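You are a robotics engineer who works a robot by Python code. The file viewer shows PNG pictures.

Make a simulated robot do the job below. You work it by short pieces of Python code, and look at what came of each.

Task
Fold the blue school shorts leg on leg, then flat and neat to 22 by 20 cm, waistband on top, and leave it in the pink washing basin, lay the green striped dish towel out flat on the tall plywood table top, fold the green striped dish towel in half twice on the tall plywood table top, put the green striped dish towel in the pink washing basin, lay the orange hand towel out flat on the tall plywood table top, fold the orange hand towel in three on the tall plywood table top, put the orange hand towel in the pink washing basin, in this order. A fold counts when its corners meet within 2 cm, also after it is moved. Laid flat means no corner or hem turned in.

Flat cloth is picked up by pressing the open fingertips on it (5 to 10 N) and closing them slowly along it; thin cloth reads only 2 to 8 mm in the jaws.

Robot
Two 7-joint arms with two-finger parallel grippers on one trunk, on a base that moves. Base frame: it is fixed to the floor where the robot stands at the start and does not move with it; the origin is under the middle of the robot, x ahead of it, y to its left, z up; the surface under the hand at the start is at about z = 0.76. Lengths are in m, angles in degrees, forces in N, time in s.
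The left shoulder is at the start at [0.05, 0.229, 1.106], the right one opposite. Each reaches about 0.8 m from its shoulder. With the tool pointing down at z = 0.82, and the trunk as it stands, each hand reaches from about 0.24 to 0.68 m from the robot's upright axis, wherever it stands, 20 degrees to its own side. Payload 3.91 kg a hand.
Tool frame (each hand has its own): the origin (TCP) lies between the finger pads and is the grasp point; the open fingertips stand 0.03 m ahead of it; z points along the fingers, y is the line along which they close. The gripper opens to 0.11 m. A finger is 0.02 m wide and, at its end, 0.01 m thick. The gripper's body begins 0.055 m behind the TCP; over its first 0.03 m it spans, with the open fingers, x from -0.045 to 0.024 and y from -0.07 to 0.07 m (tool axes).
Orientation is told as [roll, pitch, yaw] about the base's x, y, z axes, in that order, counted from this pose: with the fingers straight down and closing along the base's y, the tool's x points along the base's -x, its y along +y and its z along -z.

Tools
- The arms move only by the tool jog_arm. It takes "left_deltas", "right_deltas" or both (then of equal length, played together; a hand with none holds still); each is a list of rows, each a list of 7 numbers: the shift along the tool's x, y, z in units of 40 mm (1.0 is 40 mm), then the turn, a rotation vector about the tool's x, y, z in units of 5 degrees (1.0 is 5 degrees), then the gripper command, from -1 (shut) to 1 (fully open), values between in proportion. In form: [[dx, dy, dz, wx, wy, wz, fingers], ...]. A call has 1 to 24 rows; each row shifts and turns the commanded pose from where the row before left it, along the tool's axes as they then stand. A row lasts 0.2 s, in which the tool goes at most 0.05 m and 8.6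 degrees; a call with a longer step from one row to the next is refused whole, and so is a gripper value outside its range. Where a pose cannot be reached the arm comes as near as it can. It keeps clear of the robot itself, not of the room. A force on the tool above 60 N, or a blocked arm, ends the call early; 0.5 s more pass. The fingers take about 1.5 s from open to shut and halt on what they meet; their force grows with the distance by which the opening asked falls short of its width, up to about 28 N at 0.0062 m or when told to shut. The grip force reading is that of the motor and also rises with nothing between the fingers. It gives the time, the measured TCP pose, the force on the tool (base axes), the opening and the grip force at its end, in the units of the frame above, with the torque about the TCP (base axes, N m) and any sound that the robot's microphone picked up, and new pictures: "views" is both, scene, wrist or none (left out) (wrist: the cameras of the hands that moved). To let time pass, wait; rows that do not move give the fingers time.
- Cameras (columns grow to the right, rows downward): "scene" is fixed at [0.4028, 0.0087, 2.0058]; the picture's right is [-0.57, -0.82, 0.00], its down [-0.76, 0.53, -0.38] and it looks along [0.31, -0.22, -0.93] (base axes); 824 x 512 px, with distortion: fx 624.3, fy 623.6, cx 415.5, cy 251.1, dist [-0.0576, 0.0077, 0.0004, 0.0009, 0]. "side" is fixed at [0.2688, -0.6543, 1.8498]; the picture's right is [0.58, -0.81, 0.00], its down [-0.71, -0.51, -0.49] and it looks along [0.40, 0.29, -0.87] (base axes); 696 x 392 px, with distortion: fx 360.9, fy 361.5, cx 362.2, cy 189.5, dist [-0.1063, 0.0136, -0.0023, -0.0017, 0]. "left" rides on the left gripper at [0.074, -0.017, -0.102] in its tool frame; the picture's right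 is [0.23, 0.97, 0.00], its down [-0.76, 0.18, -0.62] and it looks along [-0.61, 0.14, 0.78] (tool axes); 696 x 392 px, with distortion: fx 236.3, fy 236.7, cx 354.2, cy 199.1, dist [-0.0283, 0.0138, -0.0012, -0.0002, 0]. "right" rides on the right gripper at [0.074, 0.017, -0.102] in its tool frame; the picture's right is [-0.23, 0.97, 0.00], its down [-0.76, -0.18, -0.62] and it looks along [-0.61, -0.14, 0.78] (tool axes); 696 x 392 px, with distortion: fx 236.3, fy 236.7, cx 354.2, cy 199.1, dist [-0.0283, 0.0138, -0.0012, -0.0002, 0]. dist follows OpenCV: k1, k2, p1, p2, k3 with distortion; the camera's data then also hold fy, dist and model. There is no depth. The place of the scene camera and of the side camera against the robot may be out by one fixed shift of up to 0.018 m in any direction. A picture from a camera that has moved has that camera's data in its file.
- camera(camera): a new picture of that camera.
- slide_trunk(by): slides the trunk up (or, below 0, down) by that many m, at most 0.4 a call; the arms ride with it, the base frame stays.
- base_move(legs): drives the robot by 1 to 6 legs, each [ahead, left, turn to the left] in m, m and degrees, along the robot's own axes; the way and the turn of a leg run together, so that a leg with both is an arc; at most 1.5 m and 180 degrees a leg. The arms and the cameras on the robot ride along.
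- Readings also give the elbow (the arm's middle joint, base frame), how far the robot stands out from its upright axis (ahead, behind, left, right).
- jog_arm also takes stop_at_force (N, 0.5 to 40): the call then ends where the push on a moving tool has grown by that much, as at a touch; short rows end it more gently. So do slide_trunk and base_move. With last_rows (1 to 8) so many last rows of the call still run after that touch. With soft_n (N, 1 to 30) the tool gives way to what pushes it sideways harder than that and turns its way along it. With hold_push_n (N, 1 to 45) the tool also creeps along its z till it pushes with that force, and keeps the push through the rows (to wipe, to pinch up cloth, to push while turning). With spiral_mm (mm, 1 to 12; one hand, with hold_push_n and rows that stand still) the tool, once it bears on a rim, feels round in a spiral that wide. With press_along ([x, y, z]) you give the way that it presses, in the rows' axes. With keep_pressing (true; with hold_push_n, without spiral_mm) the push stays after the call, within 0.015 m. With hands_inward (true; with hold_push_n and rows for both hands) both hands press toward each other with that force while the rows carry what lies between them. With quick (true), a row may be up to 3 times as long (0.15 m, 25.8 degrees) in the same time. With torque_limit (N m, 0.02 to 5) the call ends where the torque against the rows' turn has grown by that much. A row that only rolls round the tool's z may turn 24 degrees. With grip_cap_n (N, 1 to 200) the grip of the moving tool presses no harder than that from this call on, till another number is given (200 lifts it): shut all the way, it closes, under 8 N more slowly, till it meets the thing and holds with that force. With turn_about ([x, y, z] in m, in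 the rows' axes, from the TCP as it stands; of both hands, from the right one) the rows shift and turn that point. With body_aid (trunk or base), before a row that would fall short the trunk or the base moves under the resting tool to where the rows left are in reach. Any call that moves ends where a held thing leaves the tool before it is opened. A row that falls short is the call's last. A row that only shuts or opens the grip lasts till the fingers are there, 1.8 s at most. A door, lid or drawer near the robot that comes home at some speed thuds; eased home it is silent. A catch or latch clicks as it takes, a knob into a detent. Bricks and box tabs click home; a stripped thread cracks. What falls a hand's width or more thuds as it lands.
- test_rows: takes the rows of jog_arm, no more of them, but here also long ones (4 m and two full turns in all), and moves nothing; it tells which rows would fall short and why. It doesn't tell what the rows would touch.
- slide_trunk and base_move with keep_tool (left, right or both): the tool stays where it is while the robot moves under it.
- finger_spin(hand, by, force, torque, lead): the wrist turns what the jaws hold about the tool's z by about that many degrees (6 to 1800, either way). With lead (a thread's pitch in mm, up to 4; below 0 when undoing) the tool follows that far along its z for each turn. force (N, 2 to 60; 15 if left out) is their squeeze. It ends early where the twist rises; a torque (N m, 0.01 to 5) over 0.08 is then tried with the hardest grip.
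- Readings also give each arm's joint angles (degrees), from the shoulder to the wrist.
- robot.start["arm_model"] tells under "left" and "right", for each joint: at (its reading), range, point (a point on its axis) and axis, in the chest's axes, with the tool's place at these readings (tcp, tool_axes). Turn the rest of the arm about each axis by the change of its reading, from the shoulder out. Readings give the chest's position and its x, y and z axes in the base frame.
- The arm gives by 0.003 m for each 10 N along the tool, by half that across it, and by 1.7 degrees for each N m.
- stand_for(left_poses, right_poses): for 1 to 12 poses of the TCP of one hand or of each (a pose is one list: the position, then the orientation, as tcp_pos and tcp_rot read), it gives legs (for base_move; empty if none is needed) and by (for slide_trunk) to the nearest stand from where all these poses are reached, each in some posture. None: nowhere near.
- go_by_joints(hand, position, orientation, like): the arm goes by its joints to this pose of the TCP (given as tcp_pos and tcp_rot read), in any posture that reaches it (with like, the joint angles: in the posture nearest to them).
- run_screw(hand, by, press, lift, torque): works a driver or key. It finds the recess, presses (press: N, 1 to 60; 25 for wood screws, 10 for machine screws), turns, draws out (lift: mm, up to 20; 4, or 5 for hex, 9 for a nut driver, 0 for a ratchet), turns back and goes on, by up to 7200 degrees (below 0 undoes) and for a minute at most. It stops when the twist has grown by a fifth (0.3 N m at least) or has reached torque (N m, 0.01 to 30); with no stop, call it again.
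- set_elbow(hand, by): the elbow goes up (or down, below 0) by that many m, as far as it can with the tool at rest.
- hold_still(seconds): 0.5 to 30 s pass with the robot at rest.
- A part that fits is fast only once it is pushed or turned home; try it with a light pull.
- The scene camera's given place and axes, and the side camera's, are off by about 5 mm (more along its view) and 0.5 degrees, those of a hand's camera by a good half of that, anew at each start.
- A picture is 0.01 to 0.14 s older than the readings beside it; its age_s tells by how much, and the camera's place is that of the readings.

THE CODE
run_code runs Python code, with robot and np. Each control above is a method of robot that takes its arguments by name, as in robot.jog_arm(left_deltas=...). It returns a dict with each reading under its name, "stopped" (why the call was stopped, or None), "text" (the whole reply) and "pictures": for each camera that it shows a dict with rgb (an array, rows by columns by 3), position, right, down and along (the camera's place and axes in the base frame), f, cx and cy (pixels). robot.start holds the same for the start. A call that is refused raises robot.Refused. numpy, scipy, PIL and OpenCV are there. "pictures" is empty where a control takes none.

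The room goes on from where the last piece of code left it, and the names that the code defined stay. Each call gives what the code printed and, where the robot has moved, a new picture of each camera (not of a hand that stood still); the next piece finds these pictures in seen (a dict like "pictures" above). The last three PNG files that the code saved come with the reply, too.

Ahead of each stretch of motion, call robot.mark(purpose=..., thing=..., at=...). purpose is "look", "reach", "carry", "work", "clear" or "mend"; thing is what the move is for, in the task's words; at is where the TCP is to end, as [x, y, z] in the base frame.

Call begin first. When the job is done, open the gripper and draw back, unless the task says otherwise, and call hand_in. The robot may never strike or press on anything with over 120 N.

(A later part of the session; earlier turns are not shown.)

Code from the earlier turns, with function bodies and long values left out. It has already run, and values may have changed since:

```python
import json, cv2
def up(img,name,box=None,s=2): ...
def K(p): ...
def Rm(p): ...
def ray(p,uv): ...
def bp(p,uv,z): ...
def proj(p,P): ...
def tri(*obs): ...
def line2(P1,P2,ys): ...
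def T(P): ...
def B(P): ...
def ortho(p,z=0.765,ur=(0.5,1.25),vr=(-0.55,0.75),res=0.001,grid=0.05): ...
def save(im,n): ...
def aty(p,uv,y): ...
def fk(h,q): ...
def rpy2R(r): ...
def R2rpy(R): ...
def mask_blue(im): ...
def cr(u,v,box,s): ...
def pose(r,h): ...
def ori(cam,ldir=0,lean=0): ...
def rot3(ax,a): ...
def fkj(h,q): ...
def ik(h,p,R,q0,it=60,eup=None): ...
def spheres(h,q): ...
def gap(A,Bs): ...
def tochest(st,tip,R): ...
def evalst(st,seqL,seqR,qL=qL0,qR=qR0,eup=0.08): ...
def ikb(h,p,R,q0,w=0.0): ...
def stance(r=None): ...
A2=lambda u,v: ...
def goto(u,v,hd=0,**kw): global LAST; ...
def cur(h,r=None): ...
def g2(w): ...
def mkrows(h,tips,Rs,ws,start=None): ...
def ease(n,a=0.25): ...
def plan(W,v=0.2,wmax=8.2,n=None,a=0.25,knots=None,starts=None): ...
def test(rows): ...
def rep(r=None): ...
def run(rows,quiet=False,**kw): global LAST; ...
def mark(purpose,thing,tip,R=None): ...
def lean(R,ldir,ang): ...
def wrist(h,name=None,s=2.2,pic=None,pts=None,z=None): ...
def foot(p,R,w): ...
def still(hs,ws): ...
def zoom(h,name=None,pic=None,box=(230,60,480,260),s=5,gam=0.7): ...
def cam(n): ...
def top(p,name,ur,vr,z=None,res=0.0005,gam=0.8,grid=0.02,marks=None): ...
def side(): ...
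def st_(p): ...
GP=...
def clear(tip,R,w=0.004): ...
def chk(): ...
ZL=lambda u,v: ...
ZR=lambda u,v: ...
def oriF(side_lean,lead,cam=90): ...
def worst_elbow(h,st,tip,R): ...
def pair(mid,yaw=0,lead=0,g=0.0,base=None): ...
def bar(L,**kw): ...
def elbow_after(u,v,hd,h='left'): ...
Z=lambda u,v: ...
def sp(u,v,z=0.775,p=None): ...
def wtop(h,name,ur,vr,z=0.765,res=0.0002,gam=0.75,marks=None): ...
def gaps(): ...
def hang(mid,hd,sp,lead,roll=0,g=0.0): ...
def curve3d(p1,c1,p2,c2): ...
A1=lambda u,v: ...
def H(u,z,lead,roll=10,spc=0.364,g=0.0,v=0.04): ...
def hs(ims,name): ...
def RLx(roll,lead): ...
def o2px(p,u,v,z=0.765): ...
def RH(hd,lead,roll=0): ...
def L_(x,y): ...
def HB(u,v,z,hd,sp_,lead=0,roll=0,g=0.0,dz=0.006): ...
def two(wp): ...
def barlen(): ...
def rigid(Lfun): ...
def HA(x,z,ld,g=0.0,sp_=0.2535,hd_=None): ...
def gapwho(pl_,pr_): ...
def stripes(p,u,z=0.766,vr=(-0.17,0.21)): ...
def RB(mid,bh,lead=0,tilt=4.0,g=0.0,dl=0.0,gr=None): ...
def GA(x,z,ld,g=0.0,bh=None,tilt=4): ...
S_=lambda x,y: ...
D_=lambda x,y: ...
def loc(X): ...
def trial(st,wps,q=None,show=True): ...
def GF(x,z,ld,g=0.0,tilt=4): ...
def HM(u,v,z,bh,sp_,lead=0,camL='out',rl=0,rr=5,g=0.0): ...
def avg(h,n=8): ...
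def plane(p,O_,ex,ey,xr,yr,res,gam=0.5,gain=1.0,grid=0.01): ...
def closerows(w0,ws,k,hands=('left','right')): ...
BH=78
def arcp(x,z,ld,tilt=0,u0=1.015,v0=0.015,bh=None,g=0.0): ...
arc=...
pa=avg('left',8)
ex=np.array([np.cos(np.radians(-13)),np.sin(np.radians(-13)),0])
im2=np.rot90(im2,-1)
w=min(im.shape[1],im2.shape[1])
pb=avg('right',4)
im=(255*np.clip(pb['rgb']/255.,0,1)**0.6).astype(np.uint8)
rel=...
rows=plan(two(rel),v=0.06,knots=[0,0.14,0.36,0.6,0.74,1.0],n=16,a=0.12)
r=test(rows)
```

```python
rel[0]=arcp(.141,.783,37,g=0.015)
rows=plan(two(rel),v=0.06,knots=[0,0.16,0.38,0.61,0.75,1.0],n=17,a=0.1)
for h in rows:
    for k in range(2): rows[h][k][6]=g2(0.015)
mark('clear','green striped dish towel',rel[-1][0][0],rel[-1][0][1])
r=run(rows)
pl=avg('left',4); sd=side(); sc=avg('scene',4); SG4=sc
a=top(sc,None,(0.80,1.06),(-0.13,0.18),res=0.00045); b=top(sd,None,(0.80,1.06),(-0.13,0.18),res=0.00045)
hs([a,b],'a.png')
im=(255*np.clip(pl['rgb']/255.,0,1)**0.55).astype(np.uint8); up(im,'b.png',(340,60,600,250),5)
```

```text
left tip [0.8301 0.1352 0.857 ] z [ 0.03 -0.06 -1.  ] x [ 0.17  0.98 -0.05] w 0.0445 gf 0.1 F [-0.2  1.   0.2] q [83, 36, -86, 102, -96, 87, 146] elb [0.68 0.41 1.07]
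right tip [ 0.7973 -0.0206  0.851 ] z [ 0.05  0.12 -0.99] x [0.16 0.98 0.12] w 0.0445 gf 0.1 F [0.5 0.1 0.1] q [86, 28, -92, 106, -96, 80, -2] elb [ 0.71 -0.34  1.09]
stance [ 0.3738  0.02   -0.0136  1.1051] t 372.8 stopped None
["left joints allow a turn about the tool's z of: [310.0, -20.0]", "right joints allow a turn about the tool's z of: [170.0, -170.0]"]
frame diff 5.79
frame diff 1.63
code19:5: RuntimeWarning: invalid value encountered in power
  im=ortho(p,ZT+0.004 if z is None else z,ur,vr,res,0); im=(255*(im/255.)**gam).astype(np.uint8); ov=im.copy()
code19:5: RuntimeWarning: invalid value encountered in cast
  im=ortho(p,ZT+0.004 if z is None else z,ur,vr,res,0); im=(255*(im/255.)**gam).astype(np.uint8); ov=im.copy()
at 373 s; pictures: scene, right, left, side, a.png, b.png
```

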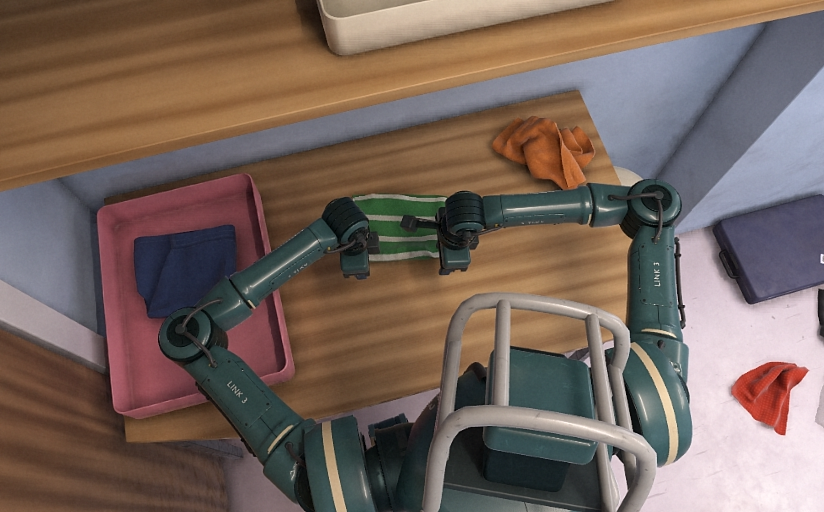

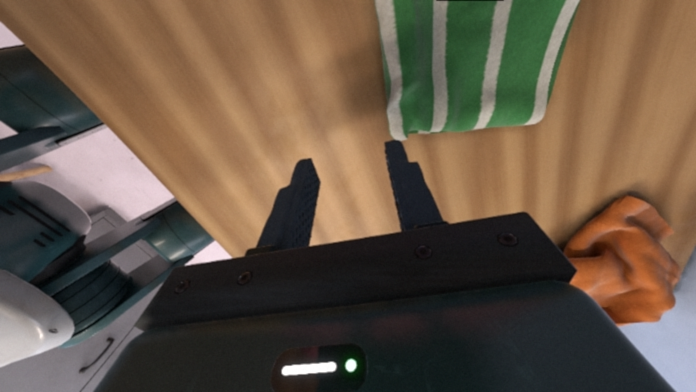

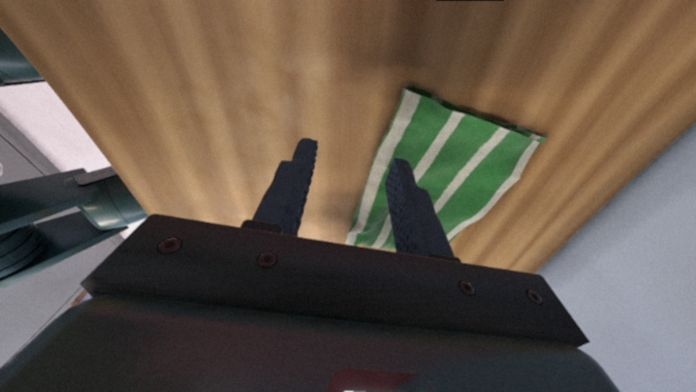

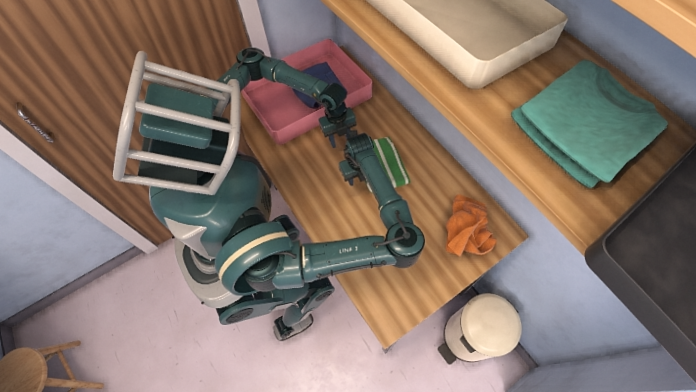

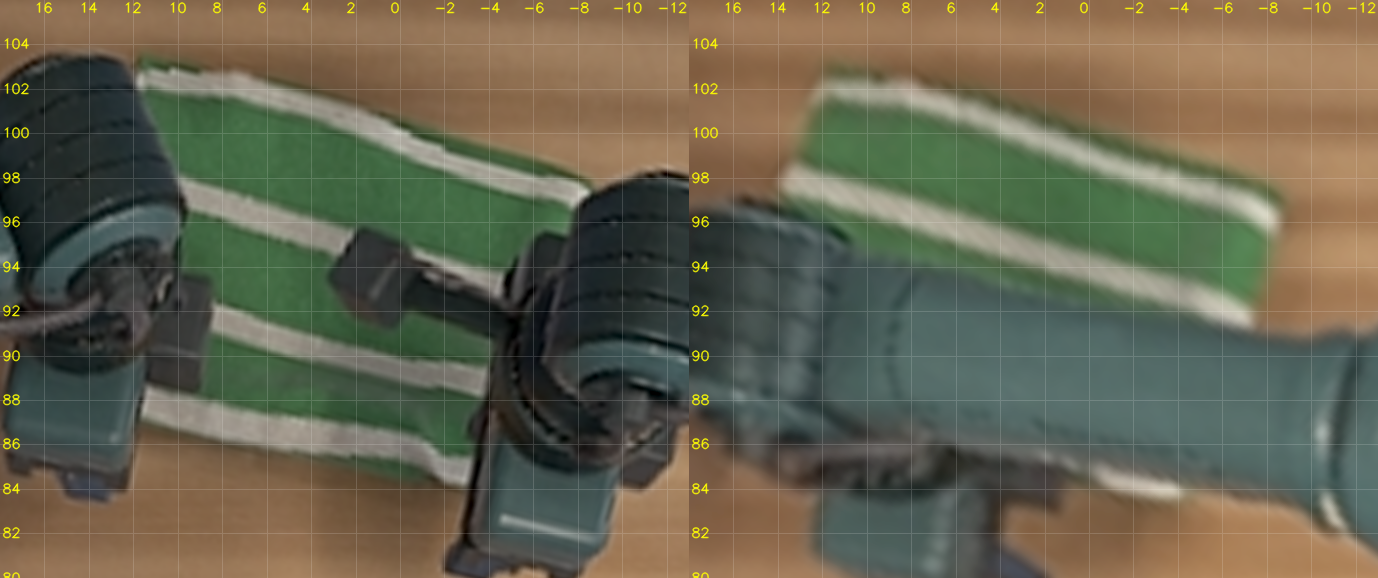

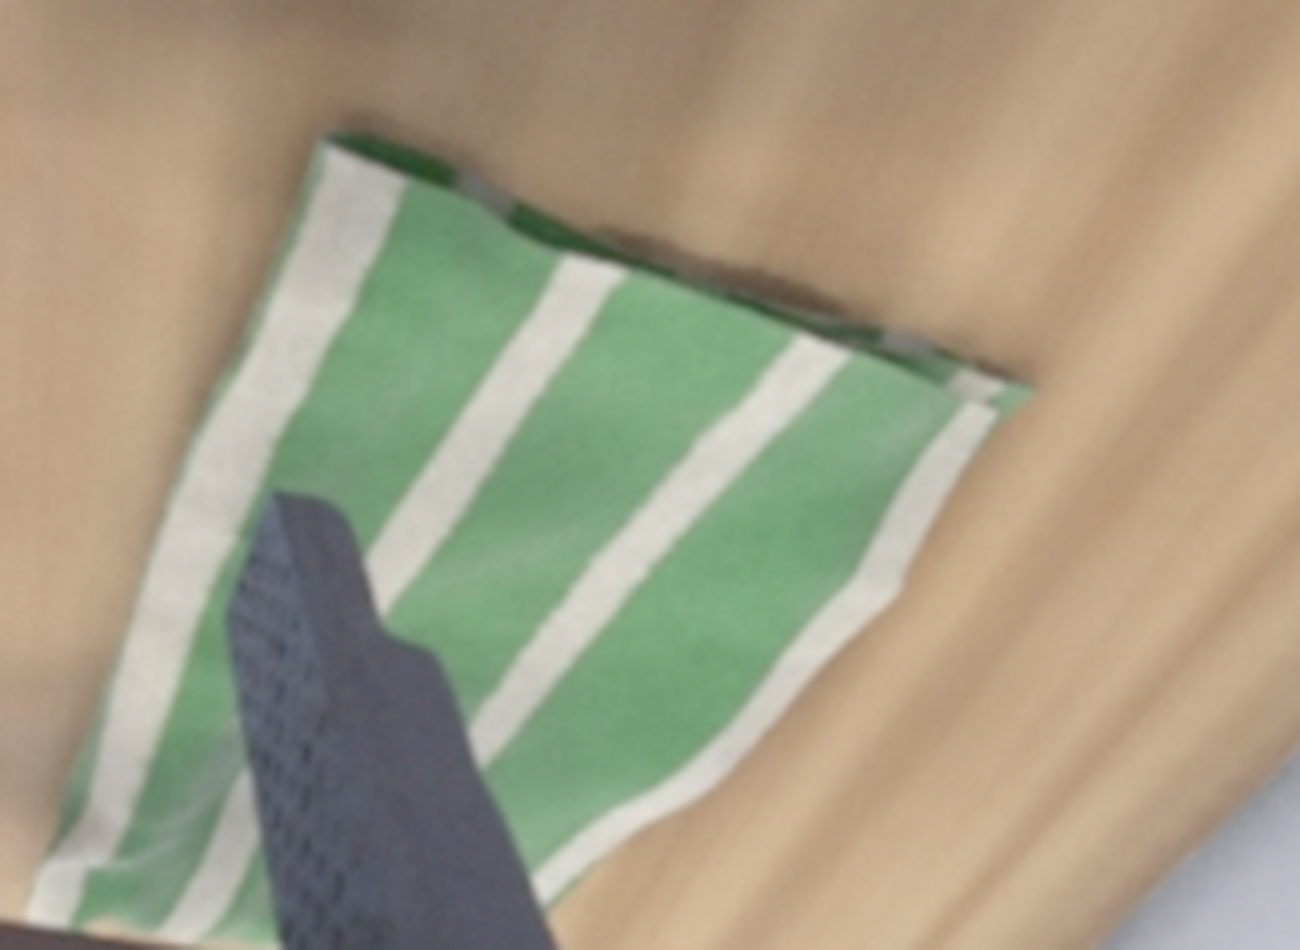

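```python
pl=avg('left',12)
def crop(p,box,s,gam=0.55):
    im=p['rgb'][box[1]:box[3],box[0]:box[2]].astype(np.float32); im=cv2.resize(im,None,fx=s,fy=s,interpolation=cv2.INTER_CUBIC)
    im=(255*np.clip(im/255.,0,1)**gam).astype(np.uint8)
    for x in range(box[0]+(-box[0])%5,box[2],5): k=int((x-box[0]+0.5)*s); cv2.line(im,(k,0),(k,6),(255,255,0),1); cv2.putText(im,str(x),(k-12,18),0,0.4,(255,255,0),1,cv2.LINE_AA)
    for y in range(box[1]+(-box[1])%5,box[3],5): k=int((y-box[1]+0.5)*s); cv2.line(im,(0,k),(6,k),(255,255,0),1); cv2.putText(im,str(y),(8,k+4),0,0.4,(255,255,0),1,cv2.LINE_AA)
    return im
save(np.vstack([crop(pa,(410,95,470,125),20),crop(pl,(495,118,555,150),20)]),'a.png')
print(T(pa['position']),T(pl['position']))
c=proj(SG4,B([1.02,0.12,0.765]))[0].astype(int); c2=proj(SG4,B([0.97,-0.08,0.765]))[0].astype(int)
sd=avg('side',8); sd['position']=np.array(sd['position'])+B([-0.006,-0.003,0]); c3=proj(sd,B([1.02,0.12,0.765]))[0].astype(int); c4=proj(sd,B([0.97,-0.08,0.765]))[0].astype(int)
bx=lambda c,r:(c[0]-r,c[1]-r,c[0]+r,c[1]+r)
save(np.vstack([np.hstack([crop(SG4,bx(c,14),20,0.8),crop(SG4,bx(c2,14),20,0.8)]),np.hstack([crop(sd,bx(c3,14),20,0.8),crop(sd,bx(c4,14),20,0.8)])]),'b.png')
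```

```text
frame diff 4.65
[0.8193 0.2194 0.8757] [0.822  0.2178 0.9853]
frame diff 0.81
at 373 s; pictures: a.png, b.png
```

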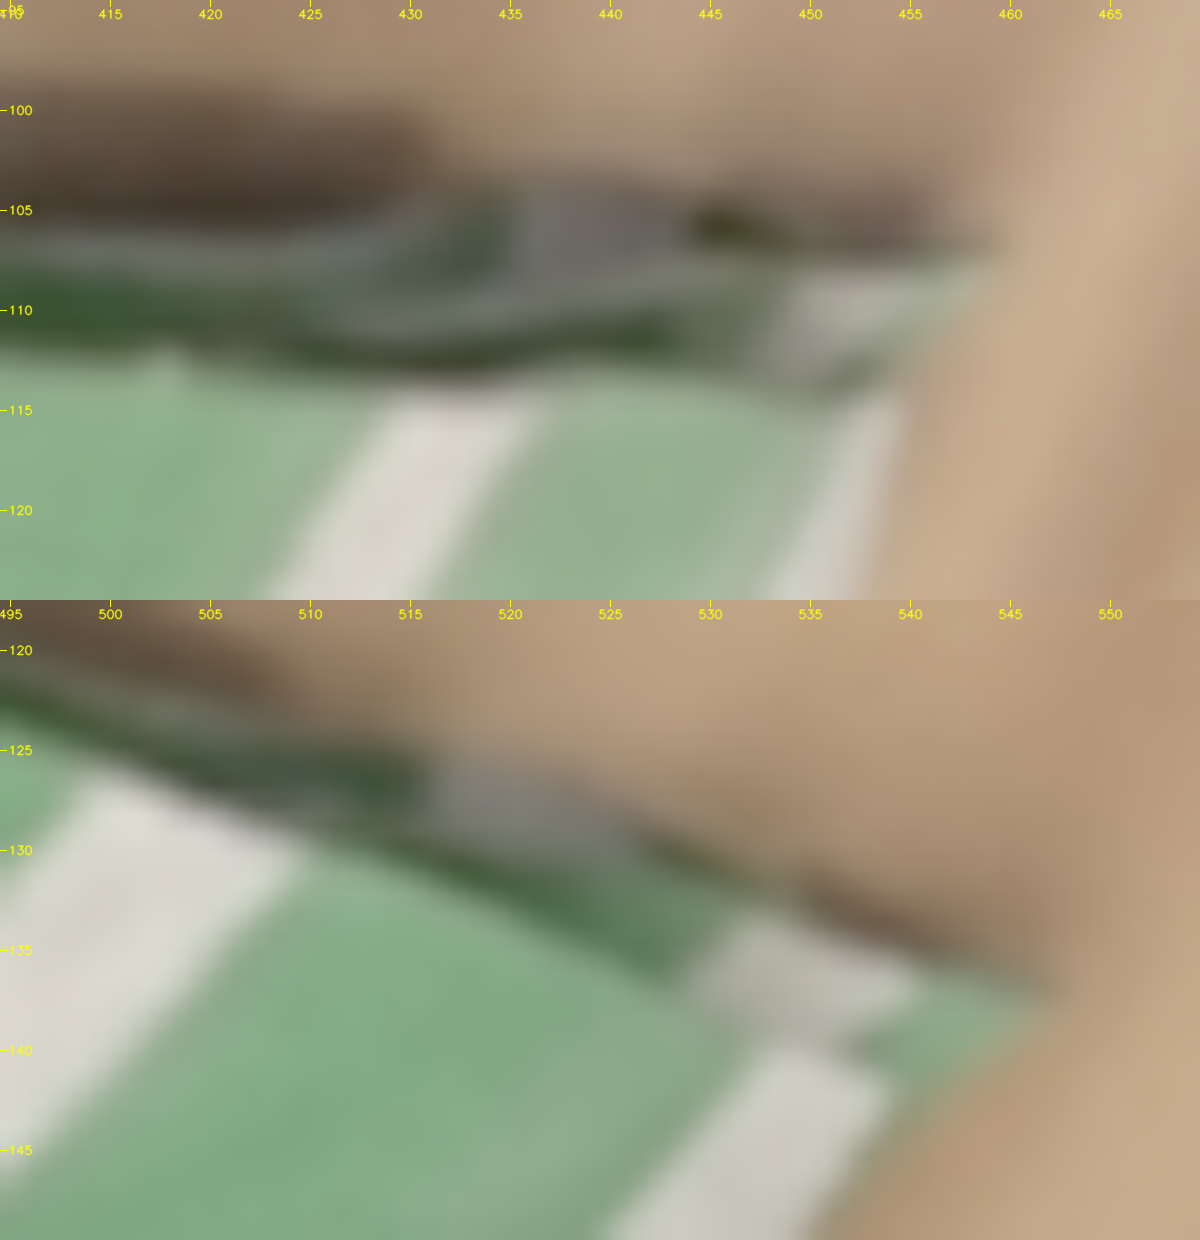

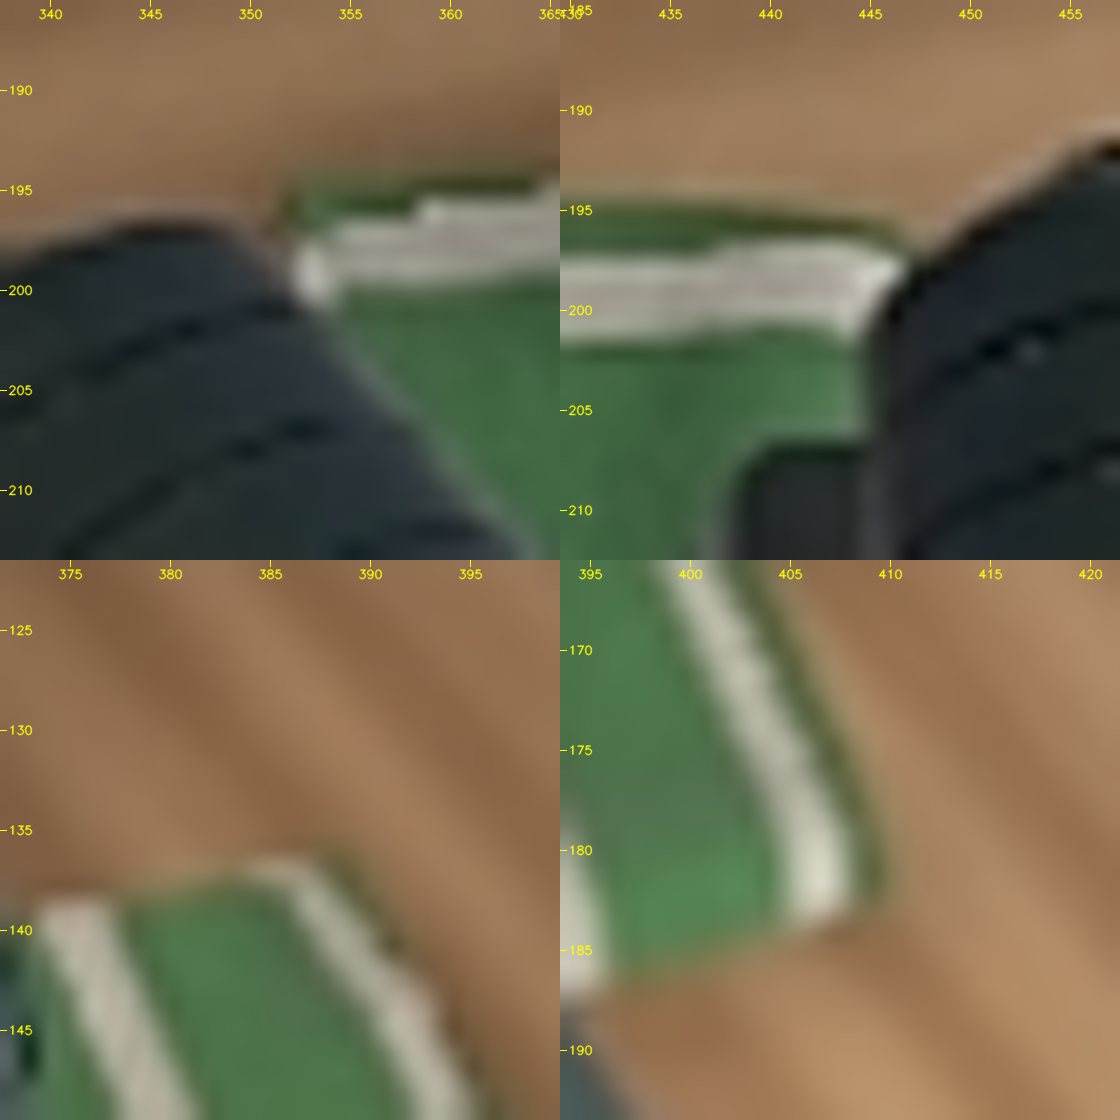

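```python
F={'R0 corner':((454.7,114.0),(539.3,141.5),(354,197)),'L0 corner':((459.3,107.3),(547.3,137.7),(351.8,194.3)),
   'L0 stripe far':((455.5,107.8),(541,136.2),None),'L0 stripe near':((449.5,108.3),(531.7,132.8),None),
   'L1 stripe near':((435.5,103.8),(516.3,124.8),None),'L1 stripe far':((443.7,104.2),(526.5,127.7),None),'L1 margin end':((449,106),(533,131.5),None)}
for k,(a,b,c) in F.items():
    X,e=tri((pa,a),(pl,b)); s=f'{k}: {T(X).round(4)} {e}'
    if c: X2,e2=tri((pa,a),(pl,b),(SG4,c)); s+=f' with scene {T(X2).round(4)} {e2}'
    print(s)
```

```text
R0 corner: [1.0289 0.1122 0.769 ] [0.0008, 0.0008] with scene [1.0256 0.1139 0.7712] [0.001, 0.0012, 0.0005]
L0 corner: [1.0379 0.1155 0.7659] [0.0009, 0.0009] with scene [1.0349 0.1169 0.7679] [0.0009, 0.0012, 0.0004]
L0 stripe far: [1.029  0.1174 0.7669] [0.0009, 0.0009]
L0 stripe near: [1.0149 0.1213 0.769 ] [0.0007, 0.0007]
L1 stripe near: [0.9984 0.1266 0.7639] [0.0007, 0.0007]
L1 stripe far: [1.0099 0.1244 0.7649] [0.0006, 0.0006]
L1 margin end: [1.0183 0.1212 0.7658] [0.0006, 0.0006]
at 373 s; pictures: none, as the robot has not moved
```

```python
nrm=np.array([np.cos(np.radians(76)),np.sin(np.radians(76)),0]); ex=np.array([nrm[1],-nrm[0],0])
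C0=np.array([1.025,0.117,0.0])
for ln in (52,56,60):
    RL=ori(76,76,ln); tip=C0-nrm*0.062-ex*0.02+[0,0,0.803]
    W={'left':[((cur('left')[0]+tip)/2+[0.01,0.01,0.012],lean(ori(78),76,ln*0.5),0.046),(tip,RL,0.046)]}
    rows=plan(W,v=0.18); r=test(rows); gaps(); chk()
    print('cam',tip+RL@np.array([0.074,-0.017,-0.132]))
print(GP.round(3))
```

```text
7 rows: left hand would fall short: row 6, 7 (row 6: the arm is stretched; short by 0.005 m and 1.0 degrees; the last pose is in reach with the trunk moved by -0.1 m; with body_aid the robot looks for a place from which the rows are in reach)
gap min 0.018 ik err 0.015 end q [ 73.   2. -68.   8. -62.  85.  74.] [ 86.  28. -92. 106. -96.  80.  -2.]
left body over table 0.043 to basin 0.064 top 1.119
cam [1.0103 0.2109 0.826 ]
8 rows: left hand would fall short: row 7, 8 (row 7: the arm is stretched; short by 0.011 m and 3.0 degrees; the last pose is in reach with the trunk moved by -0.15 m; with body_aid the robot looks for a place from which the rows are in reach)
gap min 0.016 ik err 0.018 end q [ 72.   2. -65.   8. -61.  86.  73.] [ 86.  28. -92. 106. -96.  80.  -2.]
left body over table 0.033 to basin 0.056 top 1.119
cam [1.0106 0.2121 0.8155]
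9 rows: left hand would fall short: row 8, 9 (row 8: the arm is stretched; short by 0.017 m and 5.0 degrees; the last pose is in reach with the trunk moved by -0.2 m; with body_aid the robot looks for a place from which the rows are in reach)
gap min 0.015 ik err 0.022 end q [ 71.   3. -59.   8. -64.  87.  72.] [ 86.  28. -92. 106. -96.  80.  -2.]
left body over table 0.022 to basin 0.047 top 1.119
cam [1.0107 0.2126 0.8049]
[[-0.045 -0.07  -0.085]
 [-0.045 -0.07  -0.1  ]
 [-0.045 -0.07  -0.115]
 [-0.045 -0.07  -0.135]
 [-0.045 -0.035 -0.085]
 [-0.045 -0.035 -0.1  ]
 [-0.045 -0.035 -0.115]
 [-0.045 -0.035 -0.135]
 [-0.045  0.    -0.085]
 [-0.045  0.    -0.1  ]
 [-0.045  0.    -0.115]
 [-0.045  0.    -0.135]
 [-0.045  0.035 -0.085]
 [-0.045  0.035 -0.1  ]
 [-0.045  0.035 -0.115]
 [-0.045  0.035 -0.135]
 [-0.045  0.07  -0.085]
 [-0.045  0.07  -0.1  ]
 [-0.045  0.07  -0.115]
 [-0.045  0.07  -0.135]
 [ 0.024 -0.07  -0.085]
 [ 0.024 -0.07  -0.1  ]
 [ 0.024 -0.07  -0.115]
 [ 0.024 -0.07  -0.135]
 [ 0.024 -0.035 -0.085]
 [ 0.024 -0.035 -0.1  ]
 [ 0.024 -0.035 -0.115]
 [ 0.024 -0.035 -0.135]
 [ 0.024  0.    -0.085]
 [ 0.024  0.    -0.1  ]
 [ 0.024  0.    -0.115]
 [ 0.024  0.    -0.135]
 [ 0.024  0.035 -0.085]
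 [ 0.024  0.035 -0.1  ]
 [ 0.024  0.035 -0.115]
 [ 0.024  0.035 -0.135]
 [ 0.024  0.07  -0.085]
 [ 0.024  0.07  -0.1  ]
 [ 0.024  0.07  -0.115]
 [ 0.024  0.07  -0.135]
 [ 0.06  -0.034 -0.118]
 [ 0.06  -0.034 -0.155]
 [ 0.06   0.034 -0.118]
 [ 0.06   0.034 -0.155]
 [ 0.092 -0.034 -0.118]
 [ 0.092 -0.034 -0.155]
 [ 0.092  0.034 -0.118]
 [ 0.092  0.034 -0.155]
 [-0.062 -0.025 -0.125]
 [-0.062 -0.025 -0.165]
 [-0.062  0.025 -0.125]
 [-0.062  0.025 -0.165]
 [ 0.045  0.    -0.16 ]
 [ 0.045  0.    -0.19 ]
 [ 0.045  0.    -0.22 ]
 [ 0.045  0.    -0.26 ]
 [ 0.032  0.032 -0.16 ]
 [ 0.032  0.032 -0.19 ]
 [ 0.032  0.032 -0.22 ]
 [ 0.032  0.032 -0.26 ]
 [ 0.     0.045 -0.16 ]
 [ 0.     0.045 -0.19 ]
 [ 0.     0.045 -0.22 ]
 [ 0.     0.045 -0.26 ]
 [-0.032  0.032 -0.16 ]
 [-0.032  0.032 -0.19 ]
 [-0.032  0.032 -0.22 ]
 [-0.032  0.032 -0.26 ]
 [-0.045  0.    -0.16 ]
 [-0.045  0.    -0.19 ]
 [-0.045  0.    -0.22 ]
 [-0.045  0.    -0.26 ]
 [-0.032 -0.032 -0.16 ]
 [-0.032 -0.032 -0.19 ]
 [-0.032 -0.032 -0.22 ]
 [-0.032 -0.032 -0.26 ]
 [-0.    -0.045 -0.16 ]
 [-0.    -0.045 -0.19 ]
 [-0.    -0.045 -0.22 ]
 [-0.    -0.045 -0.26 ]
 [ 0.032 -0.032 -0.16 ]
 [ 0.032 -0.032 -0.19 ]
 [ 0.032 -0.032 -0.22 ]
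 [ 0.032 -0.032 -0.26 ]]
at 373 s; pictures: scene, side
```

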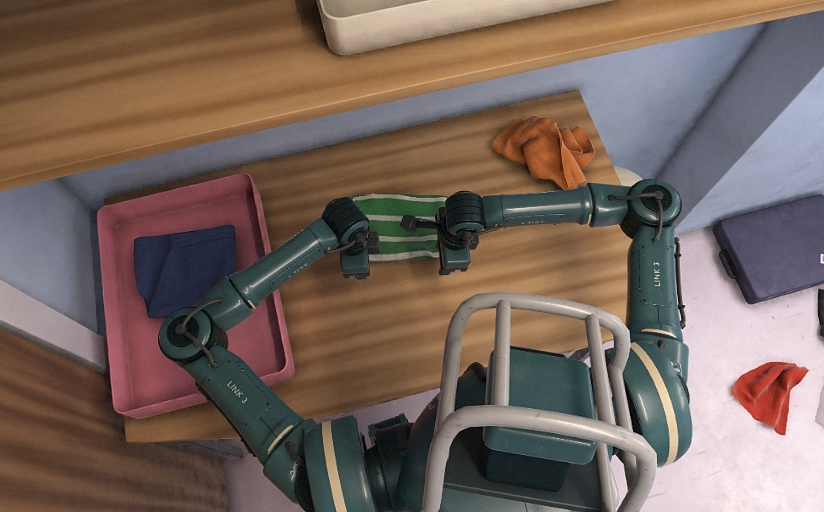

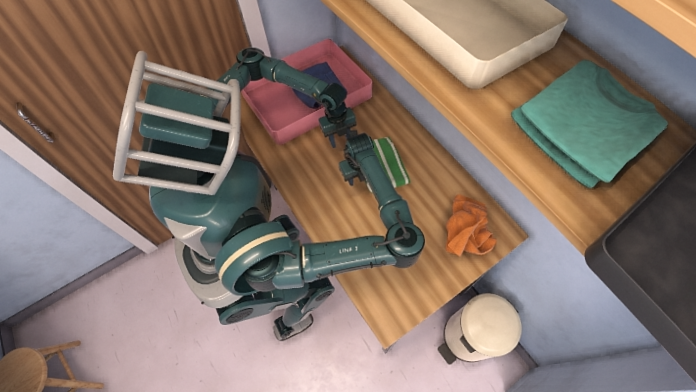

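```python
RL=ori(88,88,55); tip=np.array([0.982,0.052,0.803])
W={'left':[((cur('left')[0]+tip)/2+[0.012,0.012,0.012],lean(ori(84),86,27),0.046),(tip,RL,0.046)]}
rows=plan(W,v=0.18); r=test(rows); gaps(); chk()
if 'every row' in r['text']:
    mark('look','green striped dish towel',tip,RL); run(rows)
    pk=avg('left',12); print(T(pk['position']))
    im=plane(pk,[1.025,0.119,0.76],ex,[0,0,1],(-0.17,0.03),(-0.012,0.03),0.00014,gam=0.5,gain=1.2)
    im2=plane(pk,[1.025,0.119,0.76],ex,[0,0,1],(-0.07,0.03),(-0.012,0.025),0.00007,gam=0.45,gain=1.3)
    w=min(im.shape[1],im2.shape[1]); save(np.vstack([im[:,:w],im2[:,:w]]),'a.png')
```

```text
8 rows: every row is in reach
gap min 0.015 ik err 0.0 end q [ 64.  14. -61.  37. -66.  72.  93.] [ 86.  28. -92. 106. -96.  80.  -2.]
left body over table 0.035 to basin 0.065 top 1.119
left tip [0.9823 0.0526 0.8022] z [-0.03 -0.82 -0.57] x [ 0.02  0.57 -0.82] w 0.0445 gf 0.0 F [-1.   0.1  0.5] q [64, 15, -63, 37, -65, 72, 93] elb [0.7  0.31 0.98]
right tip [ 0.7972 -0.0206  0.8508] z [ 0.05  0.12 -0.99] x [0.16 0.98 0.12] w 0.0445 gf 0.0 F [ 0.5  0.2 -0.1] q [86, 28, -92, 106, -96, 80, -2] elb [ 0.71 -0.34  1.09]
stance [ 0.3738  0.02   -0.0136  1.1051] t 374.7 stopped None
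["left joints allow a turn about the tool's z of: [260.0, -80.0]"]
frame diff 5.81
[0.9701 0.2037 0.8184]
at 375 s; pictures: scene, left, side, a.png
```

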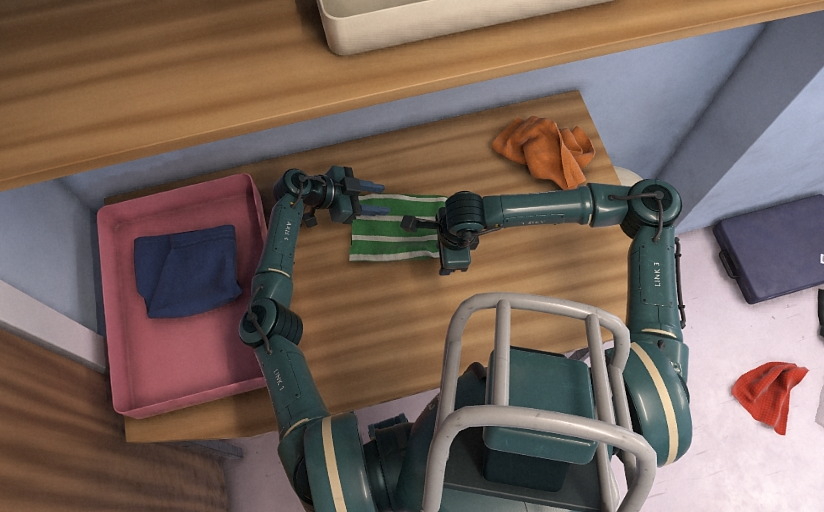

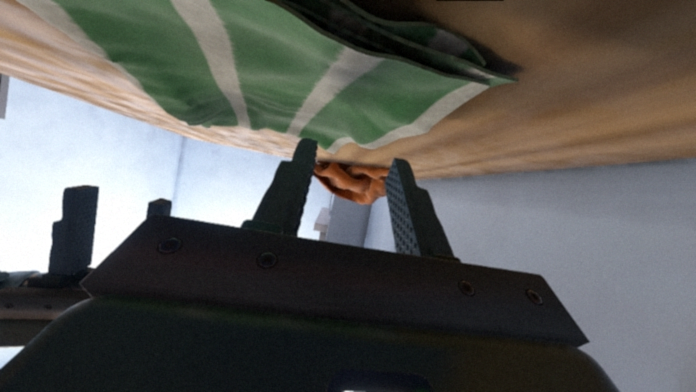

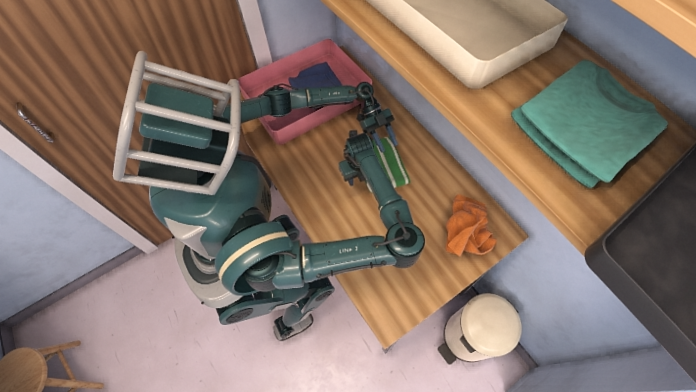

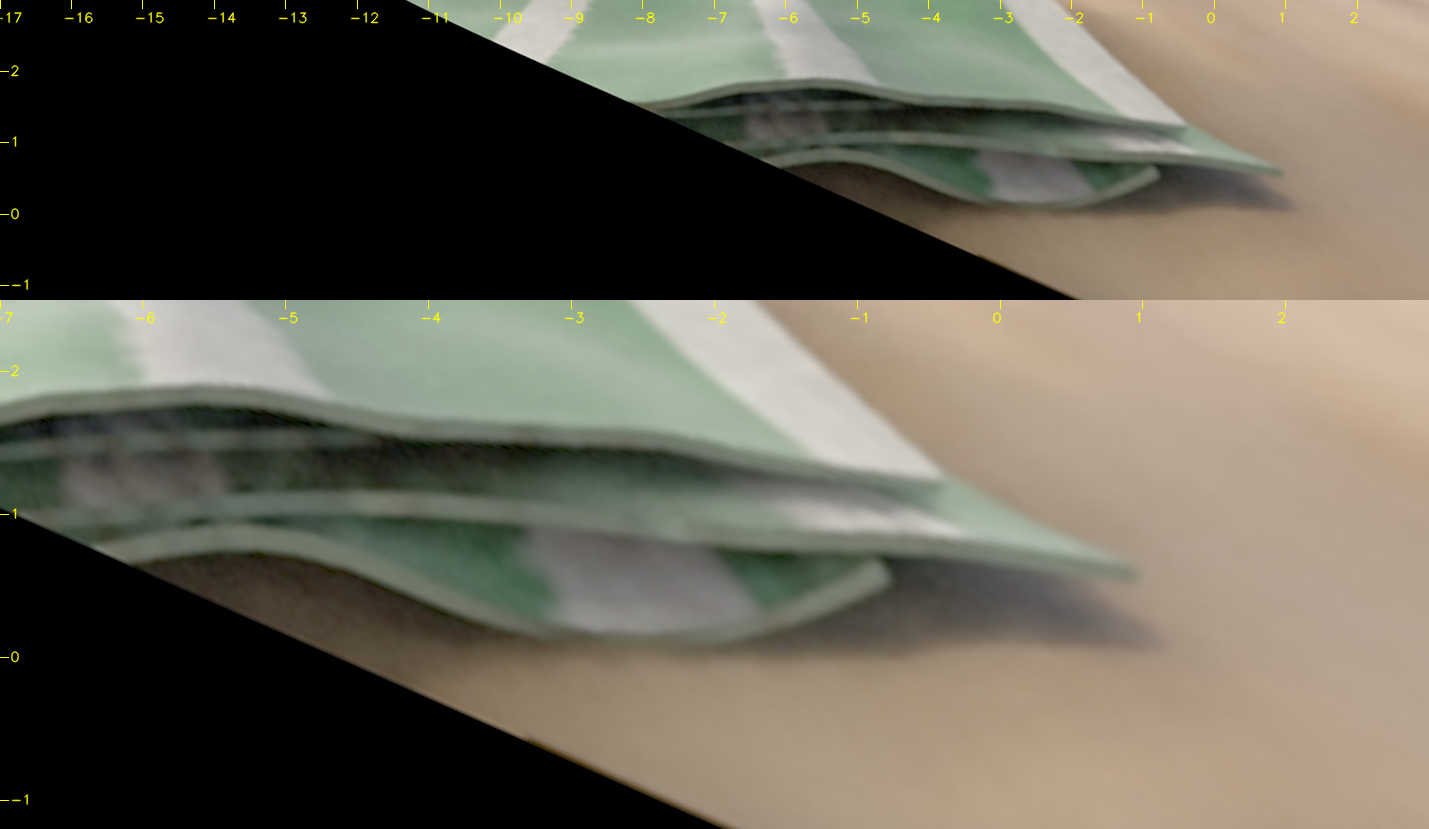

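```python
pk=avg('left',60)
im=plane(pk,[1.025,0.119,0.76],ex,[0,0,1],(-0.085,0.0),(0.004,0.022),0.00006,gam=0.8,gain=7)
im2=plane(pk,[1.025,0.119,0.76],ex,[0,0,1],(-0.085,0.0),(0.004,0.022),0.00006,gam=0.7,gain=3)
save(np.vstack([im,im2]),'a.png')
save(crop(pk,(440,25,530,100),14,0.45),'b.png')
```

```text
frame diff 2.4
at 375 s; pictures: a.png, b.png
```

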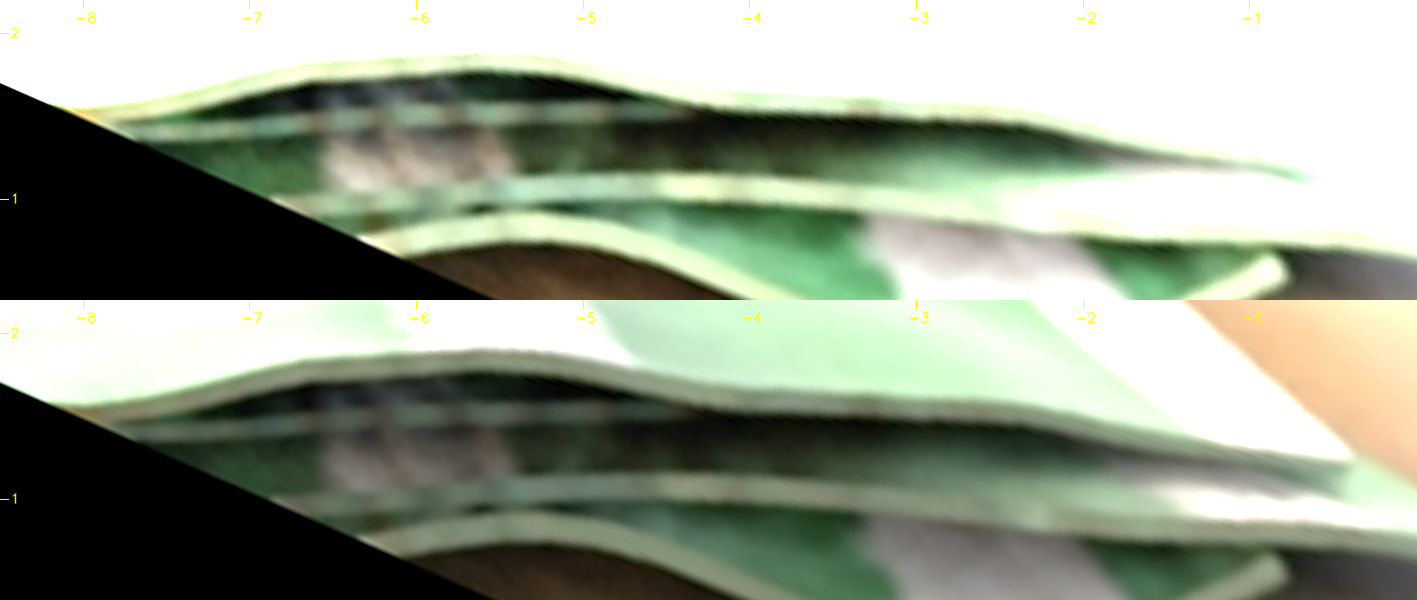

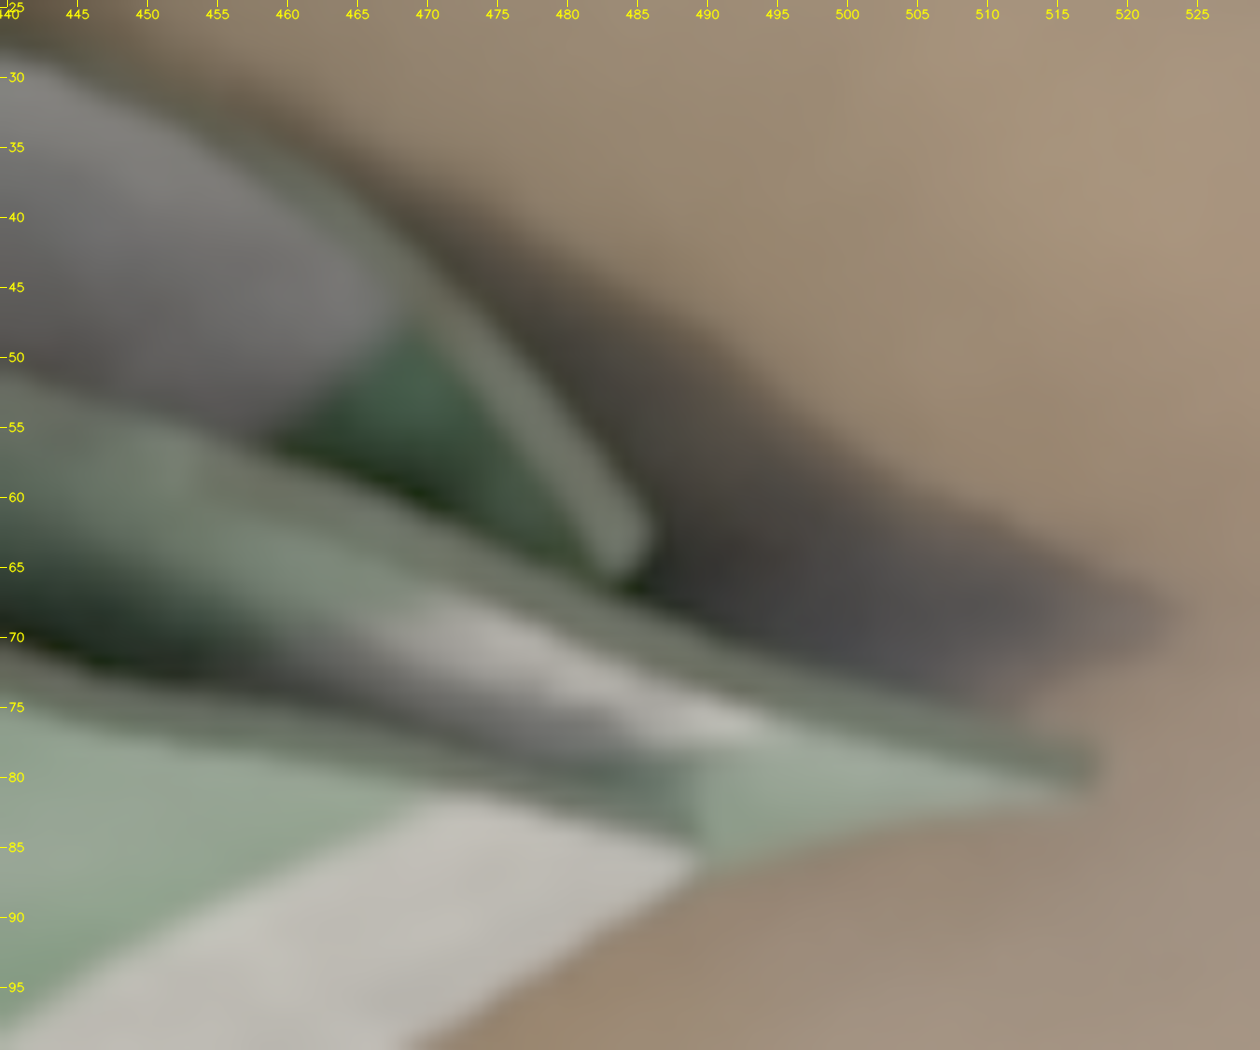

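```python
F={'R0':((454.7,114.0),(539.3,141.5),(489.3,84.8)),'L1':((459.3,107.3),(547.3,137.7),(518,79.3)),'L0':((449,106.5),(533.5,132),(484.8,63.5)),
'L1 stripe far':((455.5,107.8),(541,136.2),(495,75.8)),'L0 stripe far':((443.7,104.2),(526.5,127.7),(469,45))}
P={}
for k,(a,b,c) in F.items():
    X,e=tri((pa,a),(pl,b),(pk,c)); X2,e2=tri((pl,b),(pk,c)); P[k]=(T(X),T(X2)); print(k,T(X).round(4),e,T(X2).round(4),e2)
for a,b in (('L0','L1'),('L0','R0'),('L1','R0'),('L1 stripe far','L0 stripe far')): print(a,b,[round(1000*np.linalg.norm(P[a][i]-P[b][i]),1) for i in (0,1)])
```

```text
R0 [1.0263 0.1133 0.7698] [0.0011, 0.0014, 0.0018] [1.0272 0.1116 0.7684] [0.0014, 0.0014]
L1 [1.0356 0.1162 0.7665] [0.0012, 0.0013, 0.0016] [1.0369 0.1144 0.7649] [0.0012, 0.0012]
L0 [1.0175 0.1213 0.7665] [0.0006, 0.0009, 0.0008] [1.0179 0.1204 0.7659] [0.0007, 0.0007]
L1 stripe far [1.0244 0.1192 0.7692] [0.0013, 0.0018, 0.0019] [1.0254 0.1174 0.768 ] [0.0016, 0.0016]
L0 stripe far [1.0084 0.1251 0.7652] [0.0008, 0.0011, 0.0014] [1.0091 0.1239 0.7639] [0.0011, 0.0011]
L0 L1 [np.float64(18.9), np.float64(20.0)]
L0 R0 [np.float64(12.3), np.float64(13.1)]
L1 R0 [np.float64(10.4), np.float64(10.7)]
L1 stripe far L0 stripe far [np.float64(17.5), np.float64(18.1)]
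at 375 s; pictures: none, as the robot has not moved
```

```python
pr=avg('right',4); sc=cam('scene'); sd=side()
a=top(pr,None,(0.80,1.02),(-0.12,0.04),z=0.770,res=0.0003,grid=0.01,gam=0.7)
b=top(sc,None,(0.80,1.02),(-0.12,0.04),z=0.770,res=0.0003,grid=0.01)
hs([a,b],'a.png'); print(T(pr['position']))
```

```text
frame diff 2.74
[0.8196 0.0336 0.9923]
at 375 s; pictures: a.png
```

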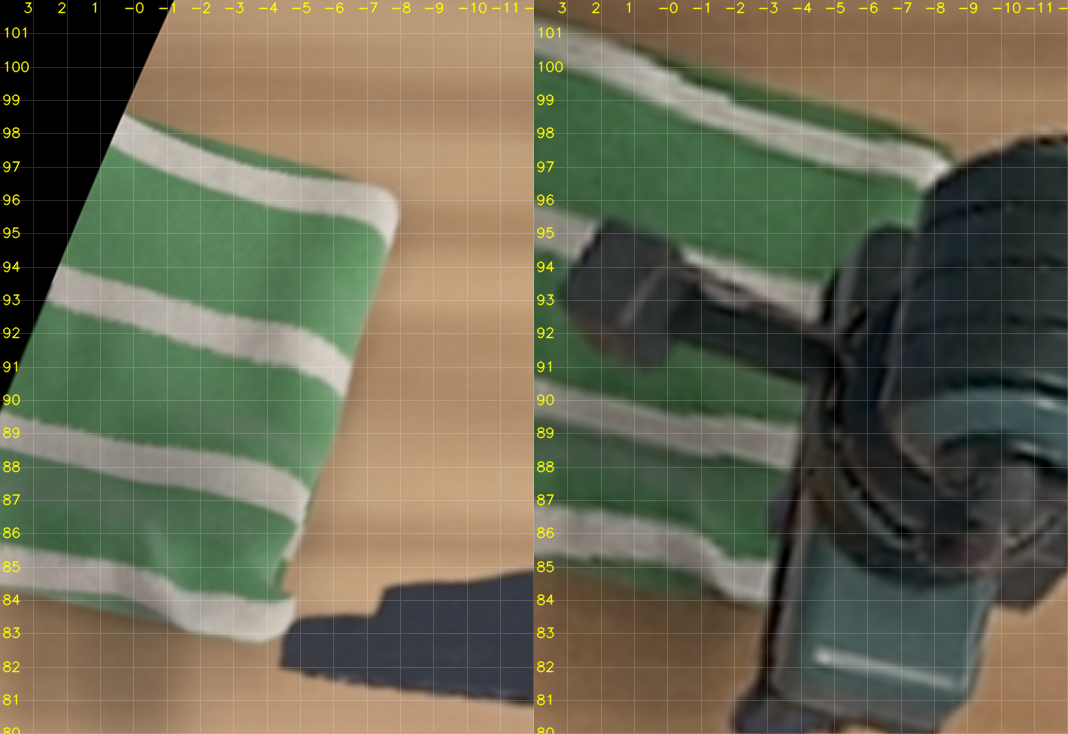

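```python
hC=-16; RC=lean(ori(hC),hC-90,6)
W={'right':[([0.906,-0.050,0.803],RC,0.046)]}
rows=plan(W,v=0.15); r=test(rows); gaps(); chk()
if 'every row' in r['text']:
    mark('mend','green striped dish towel',W['right'][-1][0],RC); run(rows)
    pr=avg('right',3); tr_,Rr_=cur('right')
    a=top(pr,'a.png',(0.83,0.99),(-0.11,0.02),z=0.770,res=0.00018,grid=0.01,gam=0.6,marks=foot(np.r_[tr_[:2],0.765],Rr_,0.046))
```

```text
14 rows: every row is in reach
gap min 0.087 ik err 0.0 end q [ 64.  15. -63.  37. -65.  72.  93.] [ 80.  22. -90.  77. -96.  78.  71.]
right body over table 0.12 to basin 0.282 top 1.113
left tip [0.9824 0.0527 0.8023] z [-0.02 -0.82 -0.58] x [ 0.02  0.58 -0.82] w 0.0445 gf 0.1 F [-0.7  0.2  0.3] q [64, 15, -63, 37, -65, 71, 93] elb [0.7  0.31 0.98]
right tip [ 0.9063 -0.0505  0.8018] z [ 0.02  0.1  -1.  ] x [ 0.96 -0.27 -0.01] w 0.0445 gf 0.2 F [ 0.1  0.4 -0.1] q [80, 22, -91, 76, -96, 79, 71] elb [ 0.71 -0.31  1.06]
stance [ 0.3739  0.0202 -0.0136  1.1062] t 377.8 stopped None
["right joints allow a turn about the tool's z of: [100.0, -240.0]"]
frame diff 3.8
at 378 s; pictures: scene, right, side, a.png
```

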